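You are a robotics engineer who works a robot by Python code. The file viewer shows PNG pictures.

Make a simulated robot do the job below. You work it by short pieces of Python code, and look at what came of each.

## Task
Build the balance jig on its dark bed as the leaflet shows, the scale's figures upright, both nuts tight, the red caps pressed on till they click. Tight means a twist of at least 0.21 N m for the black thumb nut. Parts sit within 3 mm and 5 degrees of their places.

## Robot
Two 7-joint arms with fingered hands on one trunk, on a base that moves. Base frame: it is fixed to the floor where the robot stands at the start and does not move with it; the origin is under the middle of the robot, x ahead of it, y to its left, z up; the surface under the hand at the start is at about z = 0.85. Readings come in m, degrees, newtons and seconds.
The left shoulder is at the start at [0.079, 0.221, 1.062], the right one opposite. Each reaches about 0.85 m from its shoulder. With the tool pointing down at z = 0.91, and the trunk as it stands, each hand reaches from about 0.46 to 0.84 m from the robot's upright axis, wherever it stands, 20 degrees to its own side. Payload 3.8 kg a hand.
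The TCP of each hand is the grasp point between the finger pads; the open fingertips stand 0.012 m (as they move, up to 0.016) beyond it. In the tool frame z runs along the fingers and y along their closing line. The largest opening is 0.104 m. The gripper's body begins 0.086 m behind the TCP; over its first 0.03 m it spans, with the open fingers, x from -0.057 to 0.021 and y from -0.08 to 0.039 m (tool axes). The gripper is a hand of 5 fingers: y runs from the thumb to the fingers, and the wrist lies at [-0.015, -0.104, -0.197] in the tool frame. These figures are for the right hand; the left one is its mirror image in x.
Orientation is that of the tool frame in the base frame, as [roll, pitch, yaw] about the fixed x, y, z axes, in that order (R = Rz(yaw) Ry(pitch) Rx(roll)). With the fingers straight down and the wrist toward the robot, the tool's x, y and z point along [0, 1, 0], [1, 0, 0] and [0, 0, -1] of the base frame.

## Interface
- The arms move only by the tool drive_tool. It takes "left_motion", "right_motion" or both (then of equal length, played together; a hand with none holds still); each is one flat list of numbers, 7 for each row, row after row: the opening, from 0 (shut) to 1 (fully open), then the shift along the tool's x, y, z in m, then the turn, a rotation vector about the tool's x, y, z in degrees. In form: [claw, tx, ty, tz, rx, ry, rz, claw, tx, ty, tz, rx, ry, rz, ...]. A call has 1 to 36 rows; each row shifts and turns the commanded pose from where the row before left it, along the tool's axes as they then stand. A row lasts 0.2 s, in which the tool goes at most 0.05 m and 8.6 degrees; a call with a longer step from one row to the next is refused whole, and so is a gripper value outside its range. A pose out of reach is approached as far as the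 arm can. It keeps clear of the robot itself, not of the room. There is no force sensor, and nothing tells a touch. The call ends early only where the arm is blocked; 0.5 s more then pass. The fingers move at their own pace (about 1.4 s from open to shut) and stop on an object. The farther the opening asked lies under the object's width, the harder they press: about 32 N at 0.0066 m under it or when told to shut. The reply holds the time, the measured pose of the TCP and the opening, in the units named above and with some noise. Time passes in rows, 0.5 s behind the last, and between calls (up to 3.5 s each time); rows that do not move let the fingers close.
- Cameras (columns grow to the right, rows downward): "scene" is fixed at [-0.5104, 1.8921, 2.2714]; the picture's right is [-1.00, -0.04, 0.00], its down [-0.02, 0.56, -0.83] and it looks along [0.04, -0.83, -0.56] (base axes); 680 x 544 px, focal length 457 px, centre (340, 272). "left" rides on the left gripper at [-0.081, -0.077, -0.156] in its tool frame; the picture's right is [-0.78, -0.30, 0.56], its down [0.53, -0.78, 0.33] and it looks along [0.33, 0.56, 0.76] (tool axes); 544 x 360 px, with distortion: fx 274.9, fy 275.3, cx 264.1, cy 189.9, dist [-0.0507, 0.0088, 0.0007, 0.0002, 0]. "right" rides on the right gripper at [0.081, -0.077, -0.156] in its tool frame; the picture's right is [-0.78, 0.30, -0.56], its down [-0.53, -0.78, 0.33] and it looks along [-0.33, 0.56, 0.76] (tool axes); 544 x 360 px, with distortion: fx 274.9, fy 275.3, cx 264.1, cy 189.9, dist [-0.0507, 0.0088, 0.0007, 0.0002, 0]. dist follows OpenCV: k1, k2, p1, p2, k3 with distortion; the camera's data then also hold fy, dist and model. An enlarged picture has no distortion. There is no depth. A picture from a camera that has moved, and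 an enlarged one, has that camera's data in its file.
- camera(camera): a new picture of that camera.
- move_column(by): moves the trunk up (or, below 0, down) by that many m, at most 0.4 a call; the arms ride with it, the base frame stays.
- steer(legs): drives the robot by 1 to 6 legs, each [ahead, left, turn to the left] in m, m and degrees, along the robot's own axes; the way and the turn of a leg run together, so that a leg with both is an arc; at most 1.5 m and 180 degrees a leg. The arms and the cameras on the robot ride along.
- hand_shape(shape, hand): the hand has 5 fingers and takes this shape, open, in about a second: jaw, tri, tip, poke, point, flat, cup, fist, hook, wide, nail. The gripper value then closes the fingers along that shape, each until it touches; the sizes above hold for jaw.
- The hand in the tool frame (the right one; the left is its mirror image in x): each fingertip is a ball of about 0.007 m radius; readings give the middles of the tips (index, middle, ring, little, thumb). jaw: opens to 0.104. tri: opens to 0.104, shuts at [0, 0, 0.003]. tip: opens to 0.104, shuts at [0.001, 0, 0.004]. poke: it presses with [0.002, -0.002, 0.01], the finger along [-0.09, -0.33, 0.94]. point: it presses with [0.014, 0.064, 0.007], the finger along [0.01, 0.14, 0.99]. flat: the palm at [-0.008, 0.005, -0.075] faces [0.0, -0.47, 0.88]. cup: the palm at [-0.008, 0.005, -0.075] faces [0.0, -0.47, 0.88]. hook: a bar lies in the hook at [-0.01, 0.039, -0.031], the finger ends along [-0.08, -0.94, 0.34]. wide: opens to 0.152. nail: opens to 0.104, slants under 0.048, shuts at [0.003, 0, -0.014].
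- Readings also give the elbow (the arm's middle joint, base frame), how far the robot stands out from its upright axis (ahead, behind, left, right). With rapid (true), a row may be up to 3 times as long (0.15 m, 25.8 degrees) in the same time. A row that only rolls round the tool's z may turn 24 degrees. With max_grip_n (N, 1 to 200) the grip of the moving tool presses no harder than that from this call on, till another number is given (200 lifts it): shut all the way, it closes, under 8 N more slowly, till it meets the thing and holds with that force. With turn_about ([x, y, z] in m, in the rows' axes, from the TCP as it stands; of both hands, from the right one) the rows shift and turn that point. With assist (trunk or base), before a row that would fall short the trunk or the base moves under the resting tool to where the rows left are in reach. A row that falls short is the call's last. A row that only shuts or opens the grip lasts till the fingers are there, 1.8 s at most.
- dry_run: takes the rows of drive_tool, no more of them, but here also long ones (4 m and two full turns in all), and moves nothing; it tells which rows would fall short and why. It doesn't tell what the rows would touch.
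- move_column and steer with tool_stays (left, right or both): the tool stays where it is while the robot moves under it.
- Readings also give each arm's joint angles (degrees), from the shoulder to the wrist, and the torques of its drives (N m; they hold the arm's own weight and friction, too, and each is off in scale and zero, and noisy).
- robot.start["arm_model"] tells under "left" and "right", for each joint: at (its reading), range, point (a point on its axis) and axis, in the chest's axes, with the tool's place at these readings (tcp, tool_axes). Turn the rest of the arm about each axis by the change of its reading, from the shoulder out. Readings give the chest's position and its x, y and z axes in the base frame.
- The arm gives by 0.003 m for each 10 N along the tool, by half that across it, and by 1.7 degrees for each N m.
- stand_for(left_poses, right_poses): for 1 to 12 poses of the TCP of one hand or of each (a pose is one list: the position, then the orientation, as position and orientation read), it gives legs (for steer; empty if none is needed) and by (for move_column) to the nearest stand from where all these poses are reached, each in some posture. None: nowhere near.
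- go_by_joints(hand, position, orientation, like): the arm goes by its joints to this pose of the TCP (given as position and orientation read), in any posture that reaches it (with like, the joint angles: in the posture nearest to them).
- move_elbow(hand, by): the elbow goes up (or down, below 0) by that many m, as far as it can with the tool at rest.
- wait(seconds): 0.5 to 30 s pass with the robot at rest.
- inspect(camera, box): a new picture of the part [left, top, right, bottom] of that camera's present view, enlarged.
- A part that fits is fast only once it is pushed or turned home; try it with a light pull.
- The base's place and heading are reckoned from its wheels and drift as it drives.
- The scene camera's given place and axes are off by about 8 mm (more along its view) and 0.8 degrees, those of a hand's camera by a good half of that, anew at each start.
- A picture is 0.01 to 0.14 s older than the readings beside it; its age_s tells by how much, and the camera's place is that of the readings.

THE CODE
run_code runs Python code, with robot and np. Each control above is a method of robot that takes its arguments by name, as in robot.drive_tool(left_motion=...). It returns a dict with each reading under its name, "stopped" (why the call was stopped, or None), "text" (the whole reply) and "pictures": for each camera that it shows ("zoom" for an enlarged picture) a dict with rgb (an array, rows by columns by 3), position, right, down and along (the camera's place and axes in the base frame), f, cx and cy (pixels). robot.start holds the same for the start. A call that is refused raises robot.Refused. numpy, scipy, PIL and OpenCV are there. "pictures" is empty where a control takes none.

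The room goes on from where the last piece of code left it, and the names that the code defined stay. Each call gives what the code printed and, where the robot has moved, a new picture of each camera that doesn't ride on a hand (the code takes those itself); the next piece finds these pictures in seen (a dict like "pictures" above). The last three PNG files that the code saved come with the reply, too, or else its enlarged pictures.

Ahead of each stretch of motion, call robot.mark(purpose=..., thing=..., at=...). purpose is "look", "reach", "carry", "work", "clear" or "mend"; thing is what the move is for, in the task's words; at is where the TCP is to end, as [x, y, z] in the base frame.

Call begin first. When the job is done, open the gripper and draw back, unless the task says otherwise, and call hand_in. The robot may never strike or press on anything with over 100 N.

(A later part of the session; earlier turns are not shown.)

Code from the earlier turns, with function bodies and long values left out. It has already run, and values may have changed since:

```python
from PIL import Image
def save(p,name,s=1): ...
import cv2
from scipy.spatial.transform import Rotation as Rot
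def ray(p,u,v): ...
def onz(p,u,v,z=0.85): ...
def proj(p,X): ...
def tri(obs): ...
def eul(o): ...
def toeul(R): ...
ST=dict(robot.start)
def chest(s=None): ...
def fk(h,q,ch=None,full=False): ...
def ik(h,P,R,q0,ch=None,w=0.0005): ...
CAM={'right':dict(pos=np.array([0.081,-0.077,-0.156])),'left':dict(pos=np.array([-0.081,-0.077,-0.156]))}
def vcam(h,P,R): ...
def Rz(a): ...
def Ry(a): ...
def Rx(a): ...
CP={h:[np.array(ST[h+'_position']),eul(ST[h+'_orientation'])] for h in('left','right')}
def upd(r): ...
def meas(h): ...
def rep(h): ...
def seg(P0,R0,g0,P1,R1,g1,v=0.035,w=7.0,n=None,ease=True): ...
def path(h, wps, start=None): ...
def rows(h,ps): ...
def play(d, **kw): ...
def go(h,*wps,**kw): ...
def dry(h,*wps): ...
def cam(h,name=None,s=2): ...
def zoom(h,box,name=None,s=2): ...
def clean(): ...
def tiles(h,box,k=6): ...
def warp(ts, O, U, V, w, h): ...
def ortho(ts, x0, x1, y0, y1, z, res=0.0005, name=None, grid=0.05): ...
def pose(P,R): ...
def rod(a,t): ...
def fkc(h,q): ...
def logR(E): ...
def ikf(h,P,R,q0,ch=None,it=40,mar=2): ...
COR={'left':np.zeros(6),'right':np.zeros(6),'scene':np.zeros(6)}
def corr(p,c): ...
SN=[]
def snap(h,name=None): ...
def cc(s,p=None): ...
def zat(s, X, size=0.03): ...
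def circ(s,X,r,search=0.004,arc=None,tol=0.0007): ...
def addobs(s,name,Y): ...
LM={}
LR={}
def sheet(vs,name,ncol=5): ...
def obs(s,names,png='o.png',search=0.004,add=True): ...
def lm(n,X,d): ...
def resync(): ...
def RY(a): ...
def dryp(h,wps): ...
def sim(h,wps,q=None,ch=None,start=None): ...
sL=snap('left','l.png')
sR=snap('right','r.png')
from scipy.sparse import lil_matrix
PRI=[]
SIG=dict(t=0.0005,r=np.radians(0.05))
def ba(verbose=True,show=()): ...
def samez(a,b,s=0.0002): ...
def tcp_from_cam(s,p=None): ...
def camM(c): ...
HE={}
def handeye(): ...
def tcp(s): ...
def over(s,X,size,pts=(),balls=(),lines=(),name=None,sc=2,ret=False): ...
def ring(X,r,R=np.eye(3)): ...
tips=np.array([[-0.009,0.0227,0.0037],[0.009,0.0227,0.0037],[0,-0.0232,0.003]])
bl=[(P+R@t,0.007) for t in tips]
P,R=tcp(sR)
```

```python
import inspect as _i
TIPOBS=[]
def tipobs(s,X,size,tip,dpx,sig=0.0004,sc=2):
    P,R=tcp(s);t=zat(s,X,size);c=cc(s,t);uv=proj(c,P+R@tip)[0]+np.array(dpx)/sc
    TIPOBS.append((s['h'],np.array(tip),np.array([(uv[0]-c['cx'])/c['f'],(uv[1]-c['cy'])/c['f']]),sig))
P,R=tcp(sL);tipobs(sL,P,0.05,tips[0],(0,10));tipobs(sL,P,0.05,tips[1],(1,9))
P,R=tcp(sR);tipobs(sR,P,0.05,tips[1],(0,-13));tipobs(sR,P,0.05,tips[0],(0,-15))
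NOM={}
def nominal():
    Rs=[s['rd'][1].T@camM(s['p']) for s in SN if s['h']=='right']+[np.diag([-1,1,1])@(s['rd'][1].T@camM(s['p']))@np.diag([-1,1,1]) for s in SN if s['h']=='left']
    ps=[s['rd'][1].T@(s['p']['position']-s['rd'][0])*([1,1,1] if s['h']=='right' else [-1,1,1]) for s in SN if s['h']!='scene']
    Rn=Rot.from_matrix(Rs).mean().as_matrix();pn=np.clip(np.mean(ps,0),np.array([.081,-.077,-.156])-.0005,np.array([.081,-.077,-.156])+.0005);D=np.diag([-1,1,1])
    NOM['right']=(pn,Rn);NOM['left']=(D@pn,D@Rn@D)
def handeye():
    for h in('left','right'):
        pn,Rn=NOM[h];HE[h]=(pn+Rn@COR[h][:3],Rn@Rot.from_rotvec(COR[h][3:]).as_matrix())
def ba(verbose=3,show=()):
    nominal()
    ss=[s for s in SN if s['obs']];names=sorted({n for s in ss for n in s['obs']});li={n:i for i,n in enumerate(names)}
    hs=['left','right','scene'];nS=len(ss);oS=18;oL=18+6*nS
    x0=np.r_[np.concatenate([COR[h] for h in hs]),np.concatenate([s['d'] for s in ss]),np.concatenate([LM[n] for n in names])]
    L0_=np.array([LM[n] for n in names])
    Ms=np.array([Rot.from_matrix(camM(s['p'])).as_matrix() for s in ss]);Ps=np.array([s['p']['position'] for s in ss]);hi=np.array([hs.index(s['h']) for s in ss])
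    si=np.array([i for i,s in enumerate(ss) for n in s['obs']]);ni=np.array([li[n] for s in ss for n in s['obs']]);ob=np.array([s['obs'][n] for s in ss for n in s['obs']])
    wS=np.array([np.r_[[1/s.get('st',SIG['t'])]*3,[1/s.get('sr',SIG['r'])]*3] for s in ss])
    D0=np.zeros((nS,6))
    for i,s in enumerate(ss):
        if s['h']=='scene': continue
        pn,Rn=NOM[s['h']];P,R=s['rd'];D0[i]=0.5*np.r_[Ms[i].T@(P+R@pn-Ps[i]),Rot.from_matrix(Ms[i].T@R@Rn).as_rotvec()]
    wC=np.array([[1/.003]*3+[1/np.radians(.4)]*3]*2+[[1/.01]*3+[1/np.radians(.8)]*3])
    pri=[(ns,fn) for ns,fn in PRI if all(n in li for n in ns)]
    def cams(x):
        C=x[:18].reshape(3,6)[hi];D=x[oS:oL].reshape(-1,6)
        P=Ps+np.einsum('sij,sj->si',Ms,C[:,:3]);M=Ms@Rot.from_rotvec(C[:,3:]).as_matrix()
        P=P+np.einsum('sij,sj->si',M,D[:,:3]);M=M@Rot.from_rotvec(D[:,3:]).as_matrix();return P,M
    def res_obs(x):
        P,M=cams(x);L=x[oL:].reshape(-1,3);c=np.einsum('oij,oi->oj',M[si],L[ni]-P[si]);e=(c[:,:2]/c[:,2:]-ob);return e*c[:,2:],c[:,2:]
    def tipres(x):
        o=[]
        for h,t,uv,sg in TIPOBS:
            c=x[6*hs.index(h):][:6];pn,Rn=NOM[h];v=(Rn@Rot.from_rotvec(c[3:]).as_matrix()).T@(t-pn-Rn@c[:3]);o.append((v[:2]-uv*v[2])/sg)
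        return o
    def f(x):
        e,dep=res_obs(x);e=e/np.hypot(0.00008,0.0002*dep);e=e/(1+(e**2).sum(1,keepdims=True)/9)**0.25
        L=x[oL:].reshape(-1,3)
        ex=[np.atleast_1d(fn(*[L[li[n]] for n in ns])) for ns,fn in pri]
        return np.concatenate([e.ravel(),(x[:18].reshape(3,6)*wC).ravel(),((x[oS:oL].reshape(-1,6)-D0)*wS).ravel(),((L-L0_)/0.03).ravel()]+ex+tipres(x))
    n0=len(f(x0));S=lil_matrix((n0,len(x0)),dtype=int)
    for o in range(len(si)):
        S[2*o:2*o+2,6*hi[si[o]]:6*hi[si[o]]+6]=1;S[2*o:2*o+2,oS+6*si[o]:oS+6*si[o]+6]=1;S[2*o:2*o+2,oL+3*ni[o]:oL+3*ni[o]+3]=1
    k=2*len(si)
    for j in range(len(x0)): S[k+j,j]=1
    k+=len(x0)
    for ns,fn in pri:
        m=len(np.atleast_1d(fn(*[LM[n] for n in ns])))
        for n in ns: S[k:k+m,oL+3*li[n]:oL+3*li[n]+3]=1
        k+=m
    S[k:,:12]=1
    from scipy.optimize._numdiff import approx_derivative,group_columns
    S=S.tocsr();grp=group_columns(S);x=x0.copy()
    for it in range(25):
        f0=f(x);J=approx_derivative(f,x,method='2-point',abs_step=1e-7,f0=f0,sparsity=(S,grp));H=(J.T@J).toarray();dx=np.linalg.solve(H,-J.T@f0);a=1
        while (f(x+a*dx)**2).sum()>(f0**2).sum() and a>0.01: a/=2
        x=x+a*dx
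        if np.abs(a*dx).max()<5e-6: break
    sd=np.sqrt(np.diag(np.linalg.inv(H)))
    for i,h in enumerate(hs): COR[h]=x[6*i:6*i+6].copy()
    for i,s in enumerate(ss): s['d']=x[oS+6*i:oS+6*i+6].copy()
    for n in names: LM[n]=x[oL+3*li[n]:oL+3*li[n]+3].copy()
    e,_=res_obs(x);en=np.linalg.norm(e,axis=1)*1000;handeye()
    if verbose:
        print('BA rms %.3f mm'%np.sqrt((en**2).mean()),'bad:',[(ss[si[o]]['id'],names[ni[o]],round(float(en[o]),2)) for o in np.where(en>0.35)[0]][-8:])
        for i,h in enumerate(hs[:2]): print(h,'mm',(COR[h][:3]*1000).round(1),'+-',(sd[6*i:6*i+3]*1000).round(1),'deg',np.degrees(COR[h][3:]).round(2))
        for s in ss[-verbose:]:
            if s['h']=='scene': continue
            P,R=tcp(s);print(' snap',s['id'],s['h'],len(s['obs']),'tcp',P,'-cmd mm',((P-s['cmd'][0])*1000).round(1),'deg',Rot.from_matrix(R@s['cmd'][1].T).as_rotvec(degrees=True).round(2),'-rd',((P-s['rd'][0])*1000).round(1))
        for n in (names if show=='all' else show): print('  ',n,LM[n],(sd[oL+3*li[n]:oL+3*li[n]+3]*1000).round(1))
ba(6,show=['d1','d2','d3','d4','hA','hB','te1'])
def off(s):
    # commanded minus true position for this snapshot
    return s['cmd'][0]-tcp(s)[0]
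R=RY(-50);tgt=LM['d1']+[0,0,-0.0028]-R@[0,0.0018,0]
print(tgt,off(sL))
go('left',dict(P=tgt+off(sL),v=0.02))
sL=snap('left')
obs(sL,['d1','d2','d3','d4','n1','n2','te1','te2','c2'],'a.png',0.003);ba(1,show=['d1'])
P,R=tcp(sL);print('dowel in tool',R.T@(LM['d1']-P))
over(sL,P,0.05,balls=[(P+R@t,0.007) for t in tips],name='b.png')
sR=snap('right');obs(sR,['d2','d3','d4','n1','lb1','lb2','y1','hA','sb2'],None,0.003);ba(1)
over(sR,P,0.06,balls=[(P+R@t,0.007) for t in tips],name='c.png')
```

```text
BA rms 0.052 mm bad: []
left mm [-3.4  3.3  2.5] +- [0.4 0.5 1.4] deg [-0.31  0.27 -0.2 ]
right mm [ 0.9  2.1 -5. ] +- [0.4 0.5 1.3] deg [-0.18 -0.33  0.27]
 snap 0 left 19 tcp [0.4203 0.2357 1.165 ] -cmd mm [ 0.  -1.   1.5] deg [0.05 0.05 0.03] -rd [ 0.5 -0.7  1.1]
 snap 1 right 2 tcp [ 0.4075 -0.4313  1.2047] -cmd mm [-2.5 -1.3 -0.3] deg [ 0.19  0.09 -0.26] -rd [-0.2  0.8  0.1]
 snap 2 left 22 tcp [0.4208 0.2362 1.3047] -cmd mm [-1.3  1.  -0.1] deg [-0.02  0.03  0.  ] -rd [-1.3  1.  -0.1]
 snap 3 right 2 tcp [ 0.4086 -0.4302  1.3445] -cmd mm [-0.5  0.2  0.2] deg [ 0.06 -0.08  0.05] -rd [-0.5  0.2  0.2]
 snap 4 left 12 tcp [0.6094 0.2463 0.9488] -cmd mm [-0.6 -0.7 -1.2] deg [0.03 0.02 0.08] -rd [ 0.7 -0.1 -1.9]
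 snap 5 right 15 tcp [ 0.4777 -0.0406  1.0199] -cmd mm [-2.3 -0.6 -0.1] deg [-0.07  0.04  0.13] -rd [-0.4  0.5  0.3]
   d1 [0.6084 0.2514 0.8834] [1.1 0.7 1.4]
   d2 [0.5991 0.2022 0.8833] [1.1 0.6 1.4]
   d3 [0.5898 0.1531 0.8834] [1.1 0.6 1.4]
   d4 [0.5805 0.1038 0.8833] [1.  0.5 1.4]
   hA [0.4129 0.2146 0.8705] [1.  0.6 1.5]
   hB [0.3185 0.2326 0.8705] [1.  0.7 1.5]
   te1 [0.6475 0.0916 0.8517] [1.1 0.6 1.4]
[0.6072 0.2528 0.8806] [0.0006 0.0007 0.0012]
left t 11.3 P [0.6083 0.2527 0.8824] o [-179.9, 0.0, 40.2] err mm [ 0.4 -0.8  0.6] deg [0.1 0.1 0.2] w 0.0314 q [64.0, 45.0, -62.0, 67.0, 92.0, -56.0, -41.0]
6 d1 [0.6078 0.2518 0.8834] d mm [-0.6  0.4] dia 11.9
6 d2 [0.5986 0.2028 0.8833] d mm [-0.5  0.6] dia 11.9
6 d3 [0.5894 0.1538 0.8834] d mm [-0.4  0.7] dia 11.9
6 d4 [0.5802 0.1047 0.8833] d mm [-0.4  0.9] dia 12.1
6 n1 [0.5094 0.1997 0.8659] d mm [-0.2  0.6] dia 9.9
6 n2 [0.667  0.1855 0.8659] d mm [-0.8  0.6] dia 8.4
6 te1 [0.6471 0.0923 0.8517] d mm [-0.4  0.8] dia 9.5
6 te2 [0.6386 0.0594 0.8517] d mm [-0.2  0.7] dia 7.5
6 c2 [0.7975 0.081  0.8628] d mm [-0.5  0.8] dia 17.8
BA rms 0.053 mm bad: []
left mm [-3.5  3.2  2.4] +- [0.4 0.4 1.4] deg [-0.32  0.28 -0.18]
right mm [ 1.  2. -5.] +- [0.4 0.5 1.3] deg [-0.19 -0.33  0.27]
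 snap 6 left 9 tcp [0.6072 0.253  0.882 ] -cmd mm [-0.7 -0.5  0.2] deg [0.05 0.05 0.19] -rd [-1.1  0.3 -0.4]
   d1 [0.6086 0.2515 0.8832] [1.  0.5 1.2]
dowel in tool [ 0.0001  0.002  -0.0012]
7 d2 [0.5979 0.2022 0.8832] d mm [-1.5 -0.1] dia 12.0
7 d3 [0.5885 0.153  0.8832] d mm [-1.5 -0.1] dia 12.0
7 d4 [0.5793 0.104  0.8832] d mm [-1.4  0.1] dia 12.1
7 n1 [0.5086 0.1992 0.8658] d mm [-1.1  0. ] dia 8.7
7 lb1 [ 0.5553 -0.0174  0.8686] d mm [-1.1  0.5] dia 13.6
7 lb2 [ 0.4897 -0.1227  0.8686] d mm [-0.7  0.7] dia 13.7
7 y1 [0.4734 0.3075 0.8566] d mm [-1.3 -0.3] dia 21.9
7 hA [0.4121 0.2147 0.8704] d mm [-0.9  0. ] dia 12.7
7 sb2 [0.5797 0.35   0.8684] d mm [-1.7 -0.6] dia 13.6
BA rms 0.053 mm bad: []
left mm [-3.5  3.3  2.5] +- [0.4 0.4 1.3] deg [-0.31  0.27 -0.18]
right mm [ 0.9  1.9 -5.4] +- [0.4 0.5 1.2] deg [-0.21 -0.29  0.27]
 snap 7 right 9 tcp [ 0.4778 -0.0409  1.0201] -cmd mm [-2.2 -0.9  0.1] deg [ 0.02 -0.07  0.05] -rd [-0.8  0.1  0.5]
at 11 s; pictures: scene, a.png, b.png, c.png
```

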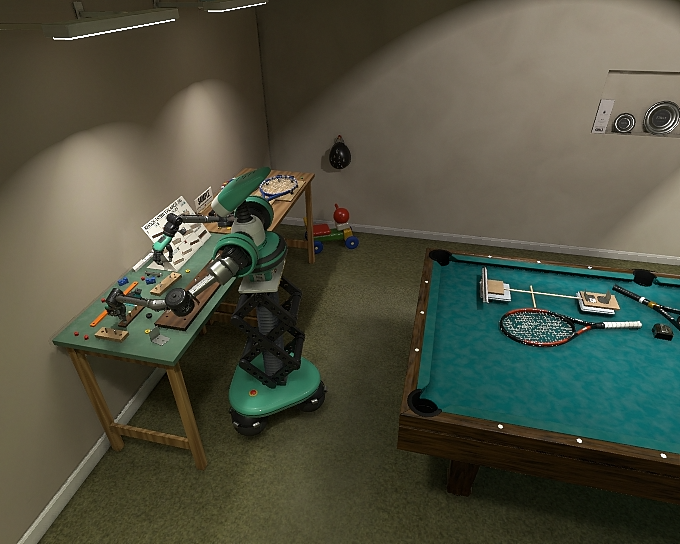

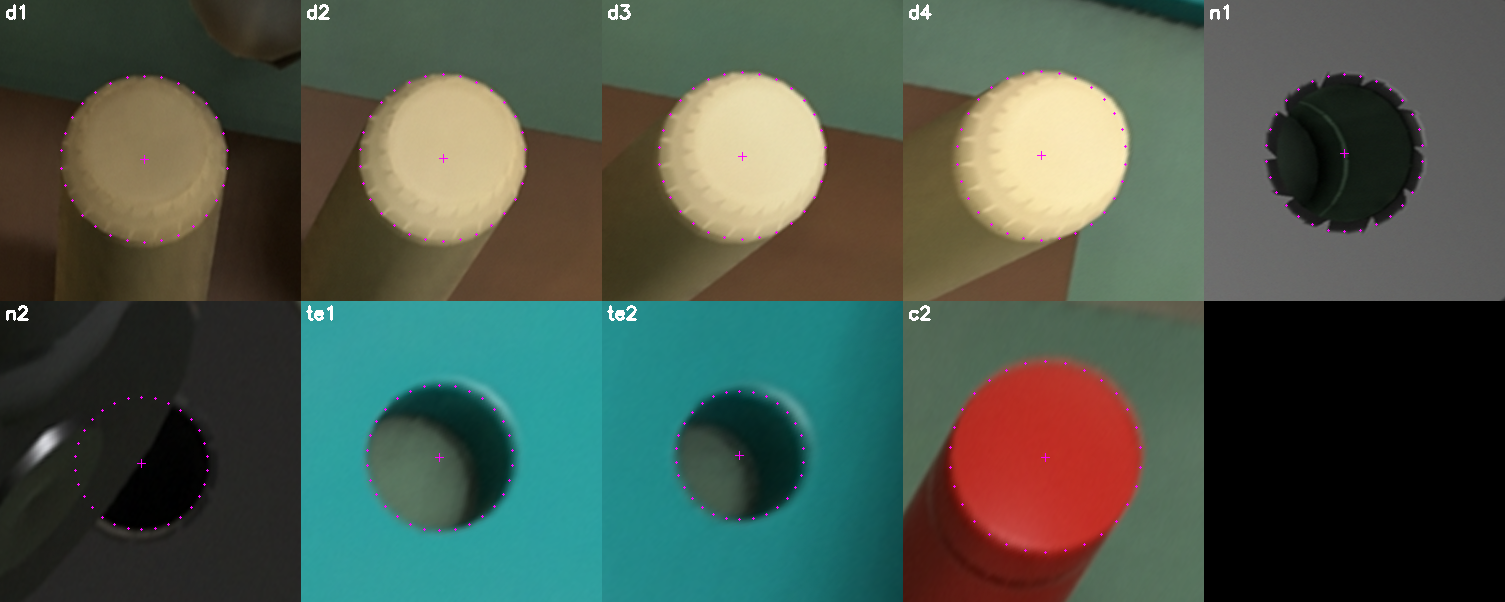

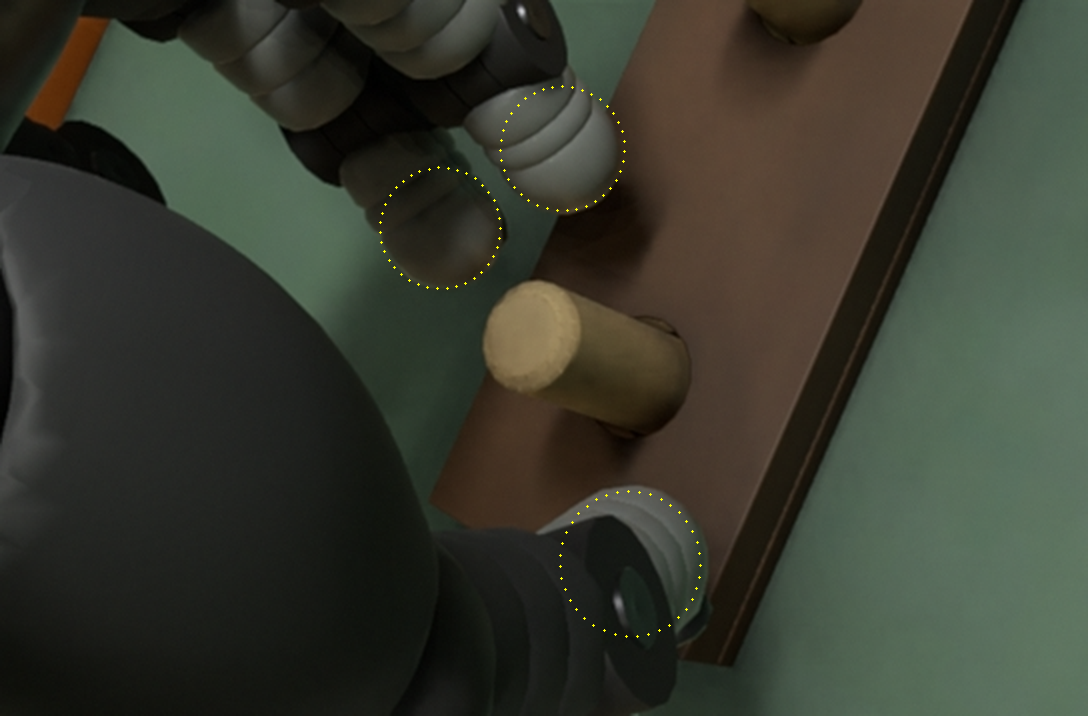

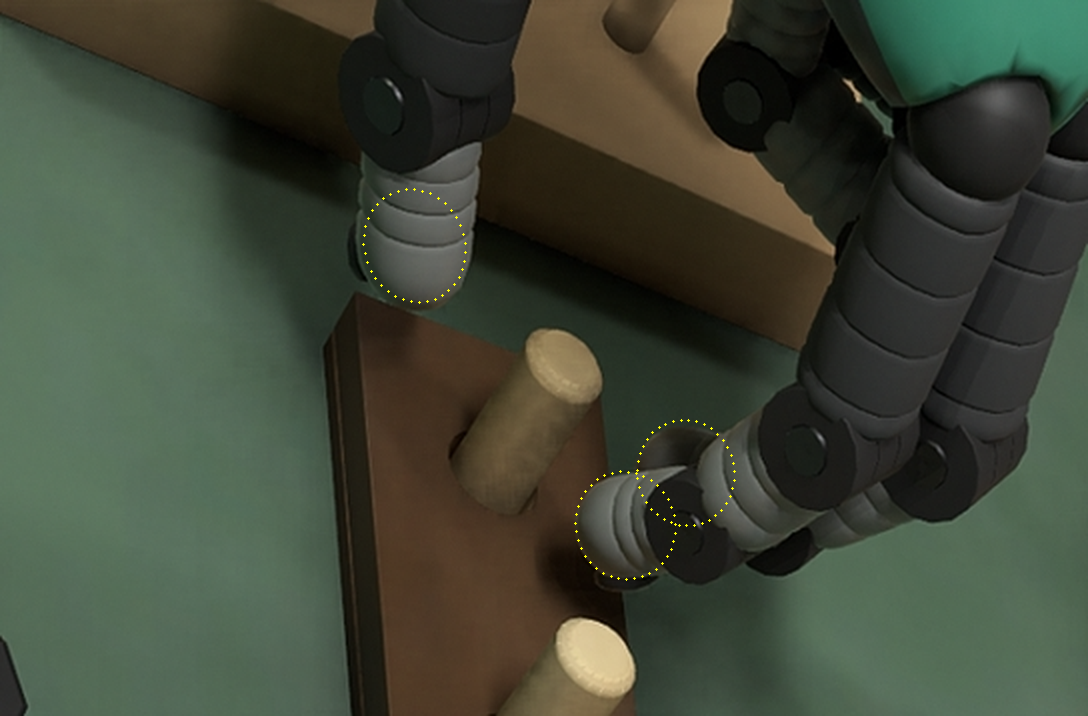

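```python
def grip(h,g=0.0,n=None,rows_=1):
    kw={} if n is None else dict(max_grip_n=n)
    return play({h:[(CP[h][0],CP[h][1],g)]*rows_},**kw)
grip('left',0,20);print(ST['left_fingertips'])
s=snap('left');obs(s,['d2','d3','d4','n1','te1','te2','c2'],None,0.003);ba(1)
P,R=tcp(s);o=obs(s,['d1'],None,0.003,add=False);print(R.T@(o['d1']-P))
over(s,P,0.05,lines=[ring(LM['d1'],.006),ring(LM['d1']-[0,0,.023],.006)],name='b.png')
s2=snap('right');obs(s2,['d2','d3','d4','n1','lb1','lb2','y1','hA','sb2'],None,0.003);ba(1)
over(s2,P,0.05,lines=[ring(LM['d1'],.006),ring(LM['d1']-[0,0,.023],.006)],name='c.png')
```

```text
left t 13.2 P [0.6084 0.2526 0.882 ] o [-179.9, 0.0, 40.2] err mm [ 0.5 -0.9  0.2] deg [0.1 0.1 0.2] w 0.0026 q [64.0, 45.0, -62.0, 67.0, 92.0, -56.0, -41.0]
[[-0.0094, 0.0073, 0.004], [0.0085, 0.0069, 0.0039], [0.0249, -0.006, -0.0599], [0.0363, -0.0071, -0.066], [-0.0009, -0.0084, 0.0026]]
8 d2 [0.5984 0.203  0.8831] d mm [-1.   0.7] dia 11.9
8 d3 [0.5893 0.1539 0.8831] d mm [-0.8  0.8] dia 12.0
8 d4 [0.5801 0.1047 0.8831] d mm [-0.7  0.8] dia 12.2
8 n1 [0.5092 0.1998 0.8657] d mm [-0.5  0.6] dia 10.0
8 te1 [0.6471 0.0923 0.8514] d mm [-0.6  0.7] dia 9.5
8 te2 [0.6386 0.0594 0.8514] d mm [-0.5  0.7] dia 7.5
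8 c2 [0.7975 0.0811 0.8625] d mm [-0.8  0.9] dia 17.8
BA rms 0.054 mm bad: []
left mm [-3.5  3.2  2.5] +- [0.4 0.4 1.3] deg [-0.33  0.29 -0.17]
right mm [ 0.9  1.9 -5.4] +- [0.4 0.5 1.2] deg [-0.21 -0.3   0.26]
 snap 8 left 7 tcp [0.6077 0.2528 0.8818] -cmd mm [-0.2 -0.7  0. ] deg [0.1  0.02 0.17] -rd [-0.7  0.2 -0.2]
8 d1 [0.6103 0.2501 0.883 ] d mm [ 1.6 -1.4] dia 11.8
[ 0.0003  0.0037 -0.0012]
9 d2 [0.598  0.2024 0.883 ] d mm [-1.4  0. ] dia 12.1
9 d3 [0.5888 0.1532 0.883 ] d mm [-1.3  0.1] dia 12.1
9 d4 [0.5797 0.1041 0.883 ] d mm [-1.1  0.2] dia 12.1
9 n1 [0.5089 0.1993 0.8656] d mm [-0.8  0.1] dia 8.7
9 lb1 [ 0.5557 -0.0176  0.8684] d mm [-0.7  0.3] dia 13.7
9 lb2 [ 0.4899 -0.1231  0.8684] d mm [-0.5  0.3] dia 13.7
9 y1 [0.4736 0.3079 0.8564] d mm [-1.  -0.1] dia 22.0
9 hA [0.4123 0.2148 0.8703] d mm [-0.8  0.1] dia 12.7
9 sb2 [0.5803 0.3506 0.8681] d mm [-1.2 -0.2] dia 13.6
BA rms 0.059 mm bad: []
left mm [-3.5  3.3  2.7] +- [0.4 0.4 1.3] deg [-0.32  0.28 -0.17]
right mm [ 0.9  1.9 -5.5] +- [0.4 0.4 1.2] deg [-0.22 -0.28  0.27]
 snap 9 right 9 tcp [ 0.4778 -0.041   1.0201] -cmd mm [-2.2 -1.   0.1] deg [ 0.03 -0.05  0.05] -rd [-0.8  0.1  0.4]
at 13 s; pictures: scene, b.png, c.png
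```

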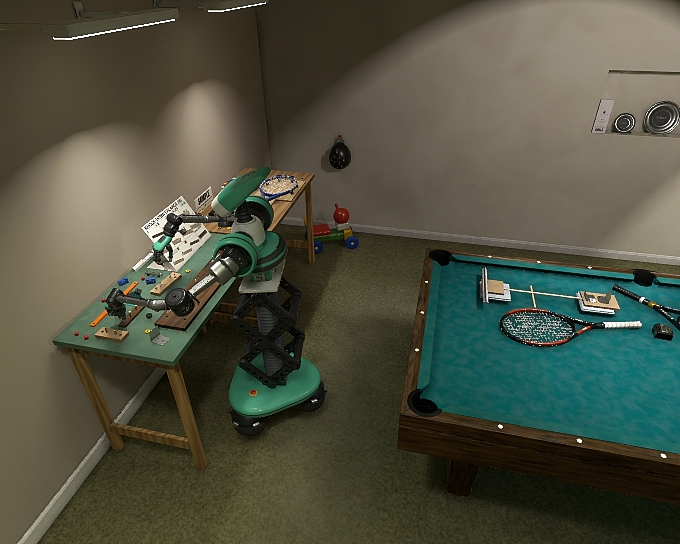

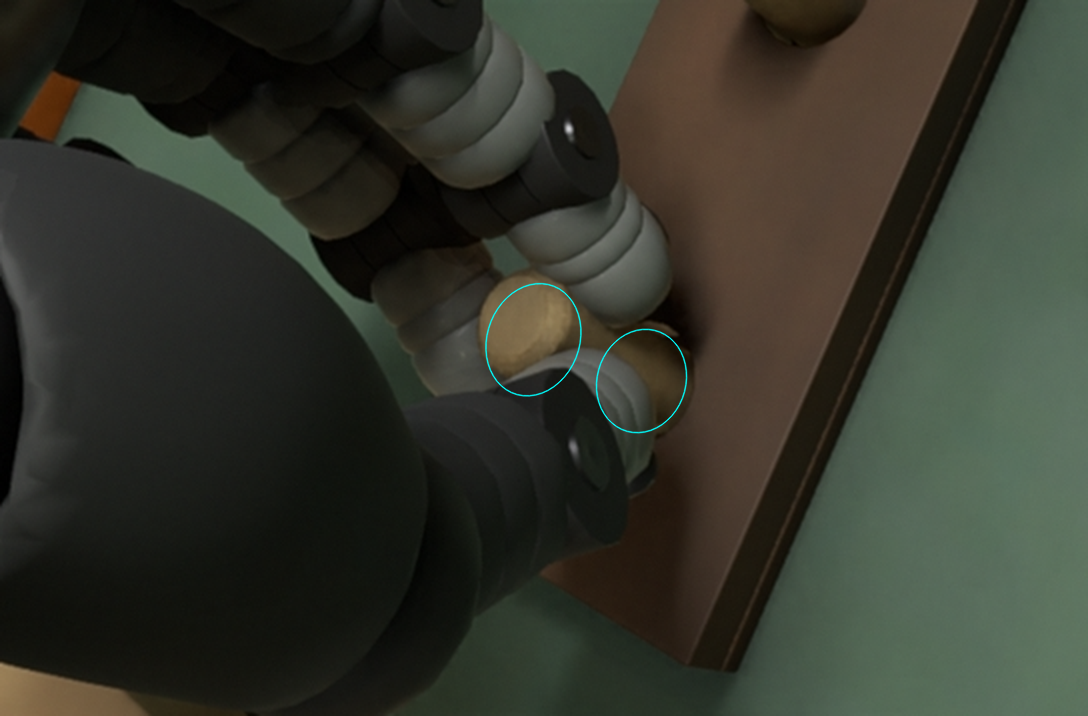

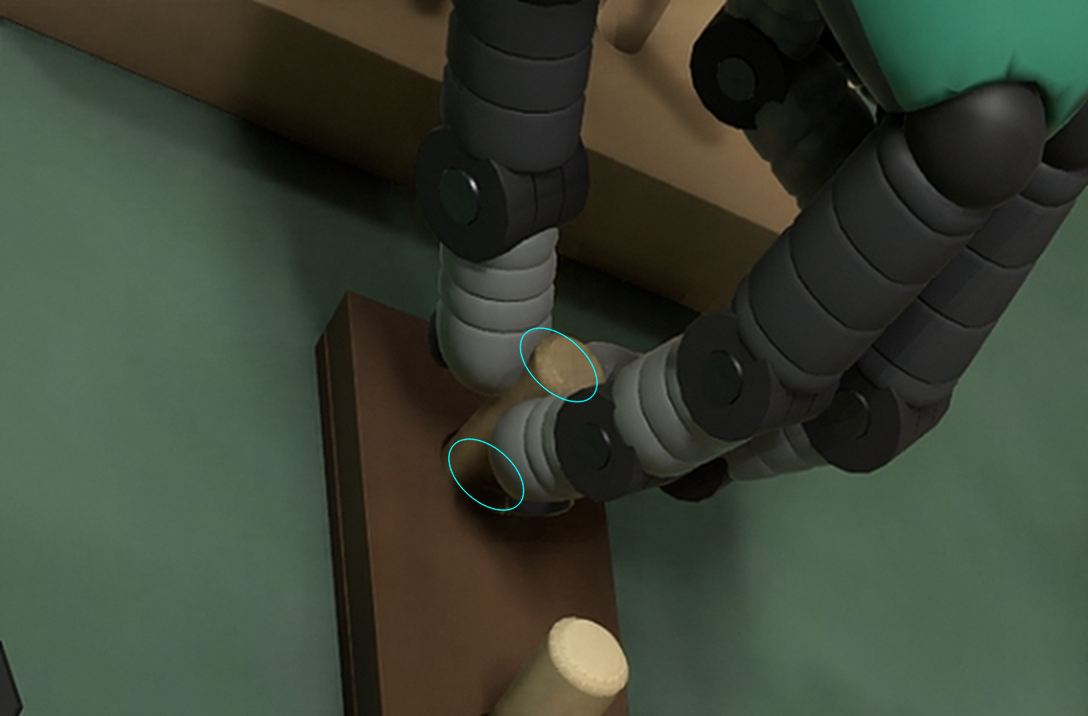

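```python
robot.mark(purpose='carry',thing='dowel',at=[0.413,0.215,0.885])
go('left',dict(d=[0,0,0.016],v=0.008),dict(d=[0,0,0.03],v=0.015));print(ST['left_fingertips'])
s=snap('left');obs(s,['d2','d3','d4','n1','te1','te2','c2'],None,0.003)
s2=snap('right');obs(s2,['d2','d3','d4','n1','lb1','lb2','y1','hA','sb2'],None,0.003);ba(2)
P,R=tcp(s);top=P+R@[0.0003,0.0037,-0.0012]
over(s,P,0.05,lines=[ring(top,.006),ring(top-[0,0,.03],.006)],name='b.png')
over(s2,P,0.05,lines=[ring(top,.006),ring(top-[0,0,.03],.006)],name='c.png')
```

```text
left t 14.5 P [0.6062 0.2528 0.9273] o [-179.9, -0.1, 40.2] err mm [-1.7 -0.7 -0.5] deg [ 0.1 -0.   0.2] w 0.0019 q [66.0, 48.0, -61.0, 71.0, 91.0, -60.0, -37.0]
[[-0.0078, 0.0026, 0.0021], [0.0114, -0.0011, -0.0003], [0.0254, -0.004, -0.0665], [0.0375, -0.0064, -0.0709], [-0.0004, 0.0008, -0.0014]]
10 d2 [0.5986 0.203  0.8829] d mm [-0.8  0.7] dia 12.0
10 d3 [0.5898 0.1537 0.8829] d mm [-0.4  0.6] dia 12.1
10 d4 [0.5811 0.1042 0.8829] d mm [0.2 0.3] dia 12.0
10 n1 [0.5106 0.1998 0.8655] d mm [0.7 0.5] dia 10.0
10 te1 [0.6487 0.0919 0.8512] d mm [0.8 0.3] dia 9.5
10 te2 [0.64   0.059  0.8512] d mm [0.8 0.3] dia 7.5
10 c2 [0.7996 0.0803 0.8623] d mm [1.1 0.1] dia 17.8
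11 d2 [0.5968 0.2027 0.8829] d mm [-2.7  0.4] dia 12.0
11 d3 [0.588  0.1535 0.8829] d mm [-2.2  0.3] dia 12.1
11 d4 [0.5795 0.1042 0.8829] d mm [-1.4  0.3] dia 12.1
11 n1 [0.509  0.1995 0.8655] d mm [-0.9  0.2] dia 8.7
11 lb1 [ 0.5558 -0.0175  0.8682] d mm [-0.7  0.4] dia 13.7
11 lb2 [ 0.49   -0.1231  0.8682] d mm [-0.5  0.4] dia 13.7
11 y1 [0.4737 0.308  0.8563] d mm [-1.  0.] dia 22.0
11 hA [0.4123 0.2149 0.8702] d mm [-0.8  0.2] dia 12.7
11 sb2 [0.5804 0.3506 0.8681] d mm [-1.2 -0.1] dia 13.6
BA rms 0.183 mm bad: [(10, 'd2', 0.75), (10, 'd3', 0.51), (11, 'd2', 1.31), (11, 'd3', 0.86)]
left mm [-3.7  3.3  2.9] +- [0.4 0.4 1.2] deg [-0.33  0.32 -0.16]
right mm [ 0.9  1.9 -5.5] +- [0.4 0.4 1.1] deg [-0.23 -0.28  0.27]
 snap 10 left 7 tcp [0.6069 0.2539 0.9274] -cmd mm [-1.   0.4 -0.4] deg [0.23 0.06 0.14] -rd [0.7 1.1 0.1]
 snap 11 right 9 tcp [ 0.4778 -0.0411  1.0201] -cmd mm [-2.2 -1.1  0.1] deg [ 0.04 -0.05  0.04] -rd [-0.7 -0.   0.4]
at 15 s; pictures: scene, b.png, c.png
```

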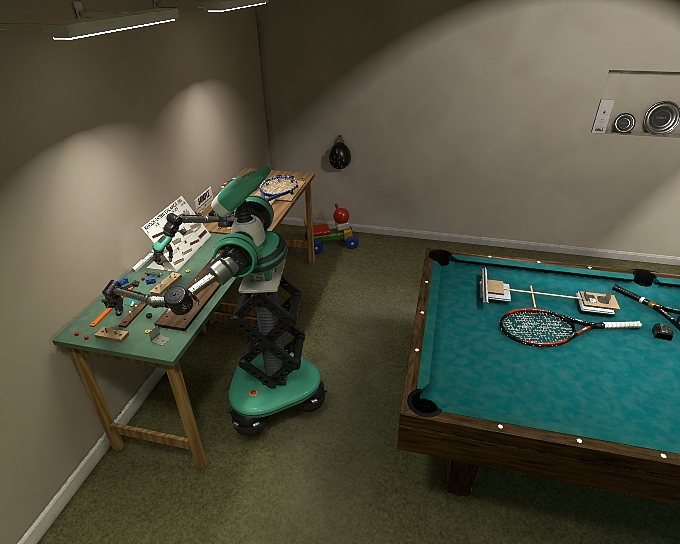

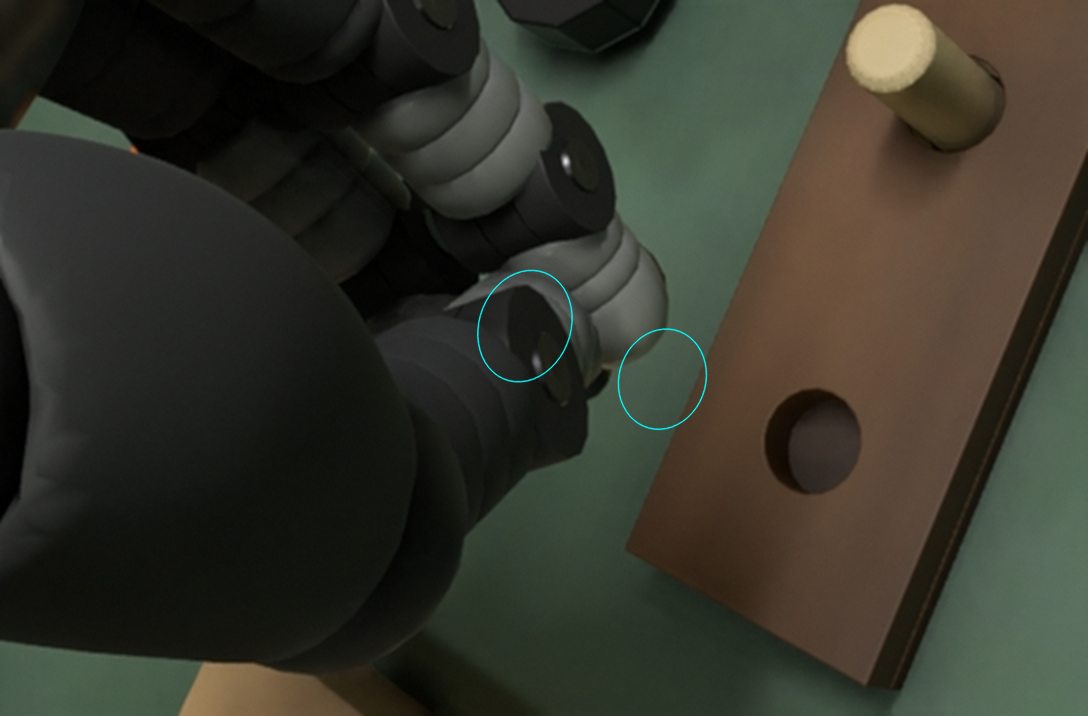

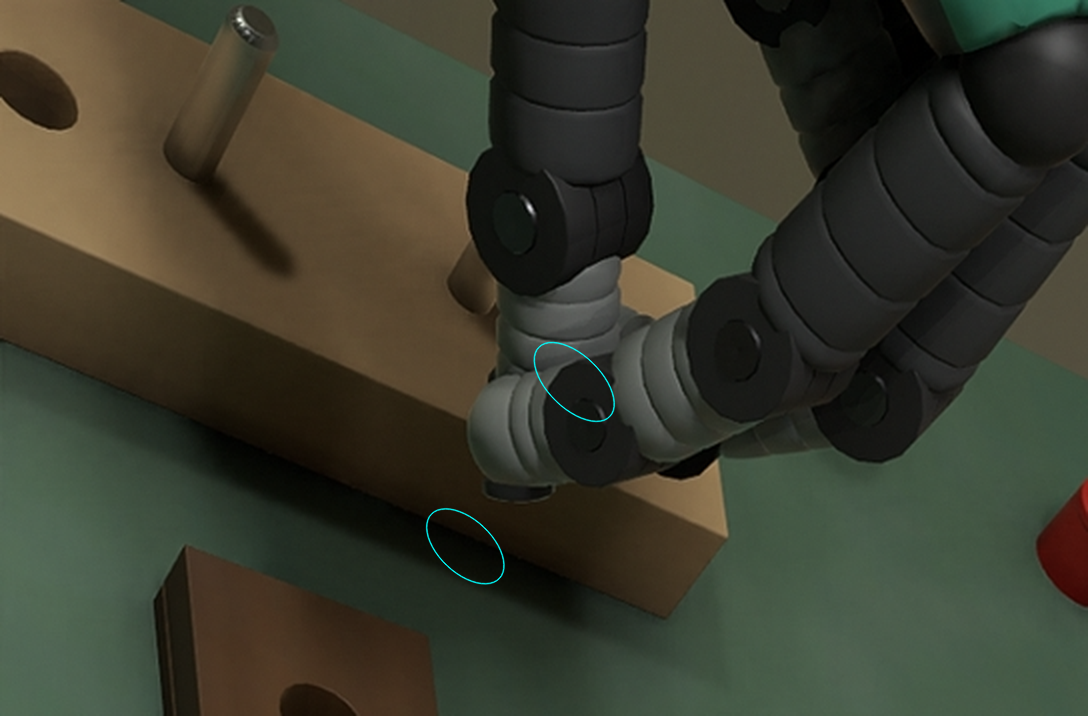

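```python
save(s['p'],'l.png',2);save(s2['p'],'r.png',2)
zoom('scene',[50,255,175,355],'z.png',1.5);
```

```text
at 15 s; pictures: l.png, r.png, z.png
```

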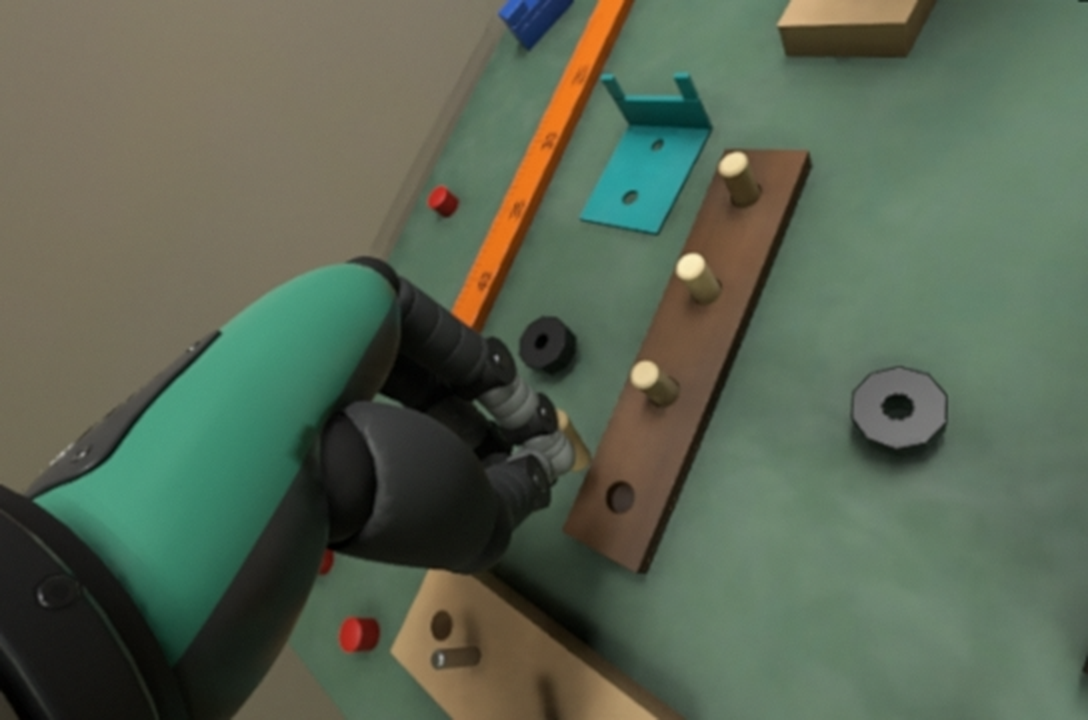

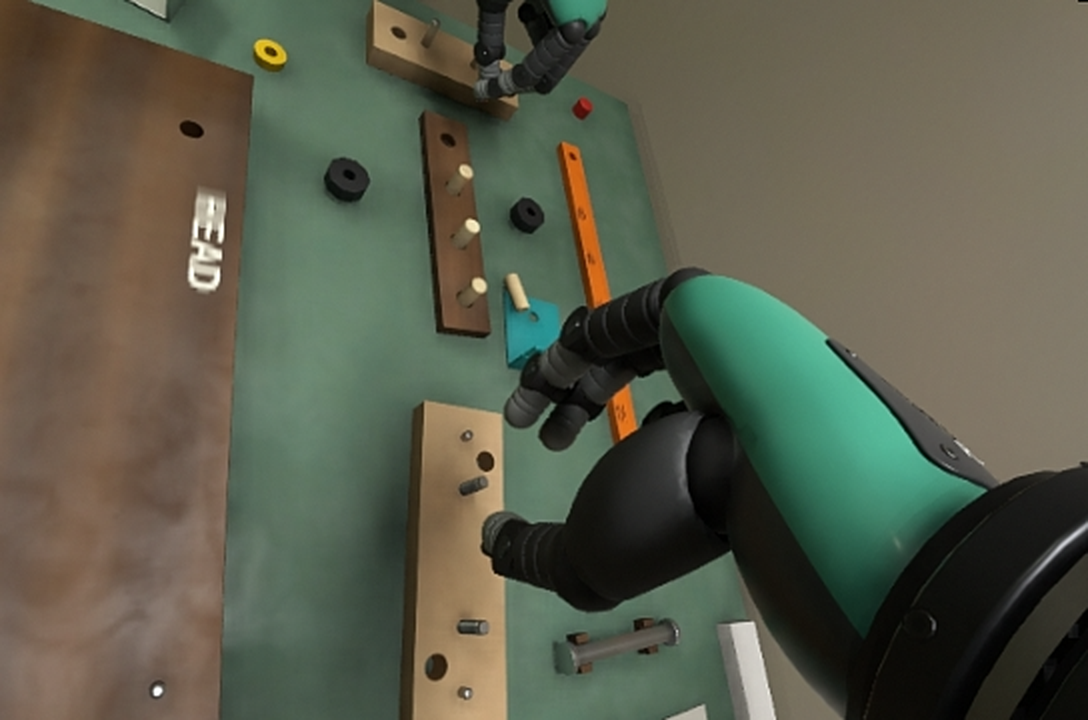

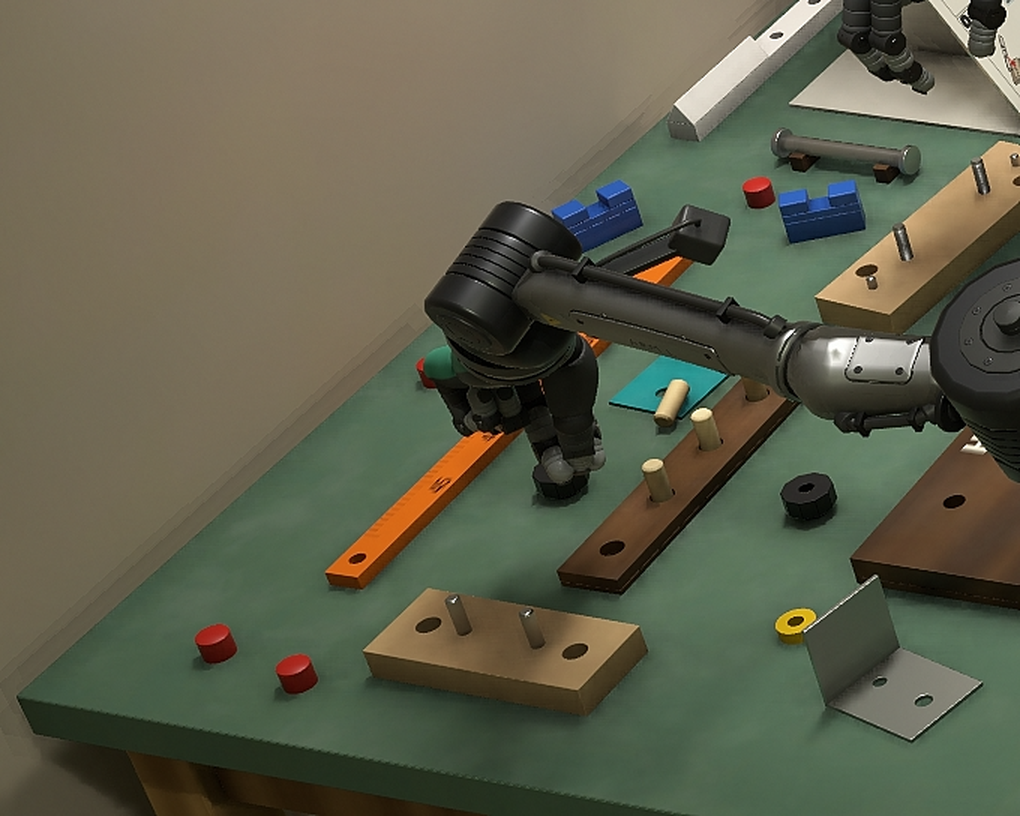

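```python
_k=[0]
def moved(names,from_id):
    for n in names:
        _k[0]+=1;o='%s~%d'%(n,_k[0]);LM[o]=LM[n].copy();LR[o]=LR[n]
        for s in SN:
            if s['id']<from_id and n in s['obs']: s['obs'][o]=s['obs'].pop(n)
        PRI[:]=[(tuple(o if a==n else a for a in ns),fn) for ns,fn in PRI]
moved(['d1','d2','d3','d4','te1','te2'],10)
samez('d2','d3');samez('d2','d4');samez('d2','d2~2');samez('te1','te2');samez('te1','te1~5')
for s_ in SN[10:]:
    s_['obs'].pop('te1',None);s_['obs'].pop('te2',None)
sL=snap('left','l.png');obs(sL,['d2','d3','d4','n1','n2','te2','c2','c4','sb1'],'a.png',0.004)
ba(2,show=['d2','d3','d4','te2','te2~6'])
R=RY(-50);tgt=LM['d2']+[0,0,-0.0015]-R@[0,0.0024,0]+np.array([0.0006,0.0006,0])
print(tgt)
robot.mark(purpose='reach',thing='dowel',at=tgt.tolist())
go('left',dict(P=tgt+[0,0,0.03],g=0.28,v=0.02),dict(P=tgt,v=0.015))
sL=snap('left');obs(sL,['d2','d3','d4','n1','te2','c2','lb1'],None,0.003);ba(1,show=['d2'])
P,R=tcp(sL);print('dowel in tool',R.T@(LM['d2']-P),ST['left_fingertips'])
over(sL,P,0.05,name='b.png')
```

```text
12 d2 [0.5987 0.203  0.8828] d mm [-0.7  0.7] dia 12.0
12 d3 [0.5899 0.1538 0.8828] d mm [-0.2  0.7] dia 12.1
12 d4 [0.5812 0.1043 0.8828] d mm [0.3 0.4] dia 12.0
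12 n1 [0.5107 0.1998 0.8654] d mm [0.7 0.6] dia 10.0
12 n2 [0.6692 0.1853 0.8654] d mm [1.1 0.5] dia 8.6
12 te2 [0.64   0.0591 0.8511] d mm [0.8 0.4] dia 7.5
12 c2 [0.7994 0.0804 0.8621] d mm [1.  0.3] dia 17.8
12 c4 [0.7427 0.3614 0.8622] d mm [1.4 0.7] dia 17.7
12 sb1 [0.6768 0.332  0.868 ] d mm [1.2 0.7] dia 13.7
BA rms 0.054 mm bad: []
left mm [-3.5  3.3  2.7] +- [0.4 0.4 1.2] deg [-0.31  0.27 -0.17]
right mm [ 0.9  1.8 -5.7] +- [0.4 0.4 1.1] deg [-0.24 -0.26  0.28]
 snap 11 right 9 tcp [ 0.4778 -0.041   1.0201] -cmd mm [-2.2 -1.   0.1] deg [ 0.04 -0.04  0.05] -rd [-0.7  0.1  0.4]
 snap 12 left 9 tcp [0.6064 0.2536 0.9267] -cmd mm [-1.4  0.1 -1.1] deg [ 0.09 -0.05  0.2 ] -rd [ 0.2  0.8 -0.6]
   d2 [0.5979 0.2025 0.883 ] [0.8 0.4 1. ]
   d3 [0.5891 0.1532 0.883 ] [0.8 0.4 1. ]
   d4 [0.5804 0.1039 0.883 ] [0.8 0.4 1. ]
   te2 [0.6393 0.0586 0.8512] [12.5 18.2 20.3]
   te2~6 [0.6393 0.0587 0.8514] [0.8 0.4 1. ]
[0.597  0.2049 0.8815]
left t 16.8 P [0.5949 0.2052 0.8809] o [-179.9, 0.0, 40.2] err mm [-2.1  0.3 -0.6] deg [0.1 0.1 0.2] w 0.029 q [63.0, 45.0, -64.0, 74.0, 87.0, -54.0, -31.0]
13 d2 [0.5977 0.2017 0.883 ] d mm [-0.2 -0.8] dia 12.0
13 d3 [0.5891 0.1523 0.883 ] d mm [-0.  -0.9] dia 12.0
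13 d4 [0.5804 0.1029 0.883 ] d mm [-0.  -0.9] dia 12.0
13 n1 [0.5098 0.1983 0.8656] d mm [-0.1 -0.9] dia 10.0
13 te2 [0.6392 0.0576 0.8512] d mm [-0.1 -1. ] dia 7.5
13 c2 [0.7979 0.0793 0.8624] d mm [-0.7 -0.7] dia 17.8
lb1 out of view
BA rms 0.053 mm bad: []
left mm [-3.5  3.3  2.7] +- [0.4 0.4 1.2] deg [-0.32  0.26 -0.17]
right mm [ 0.9  1.8 -5.7] +- [0.4 0.4 1.1] deg [-0.25 -0.26  0.28]
 snap 13 left 6 tcp [0.5948 0.2044 0.8809] -cmd mm [-2.2 -0.5 -0.6] deg [0.06 0.   0.18] -rd [-0.1 -0.8  0. ]
   d2 [0.5979 0.2025 0.883 ] [0.8 0.4 1. ]
dowel in tool [ 0.0012  0.0034 -0.0021] [[-0.0095, 0.0214, 0.0044], [0.0096, 0.0224, 0.0038], [0.0249, -0.0069, -0.0563], [0.037, -0.0081, -0.0621], [-0.0002, -0.0225, 0.0034]]
at 17 s; pictures: scene, l.png, a.png, b.png
```

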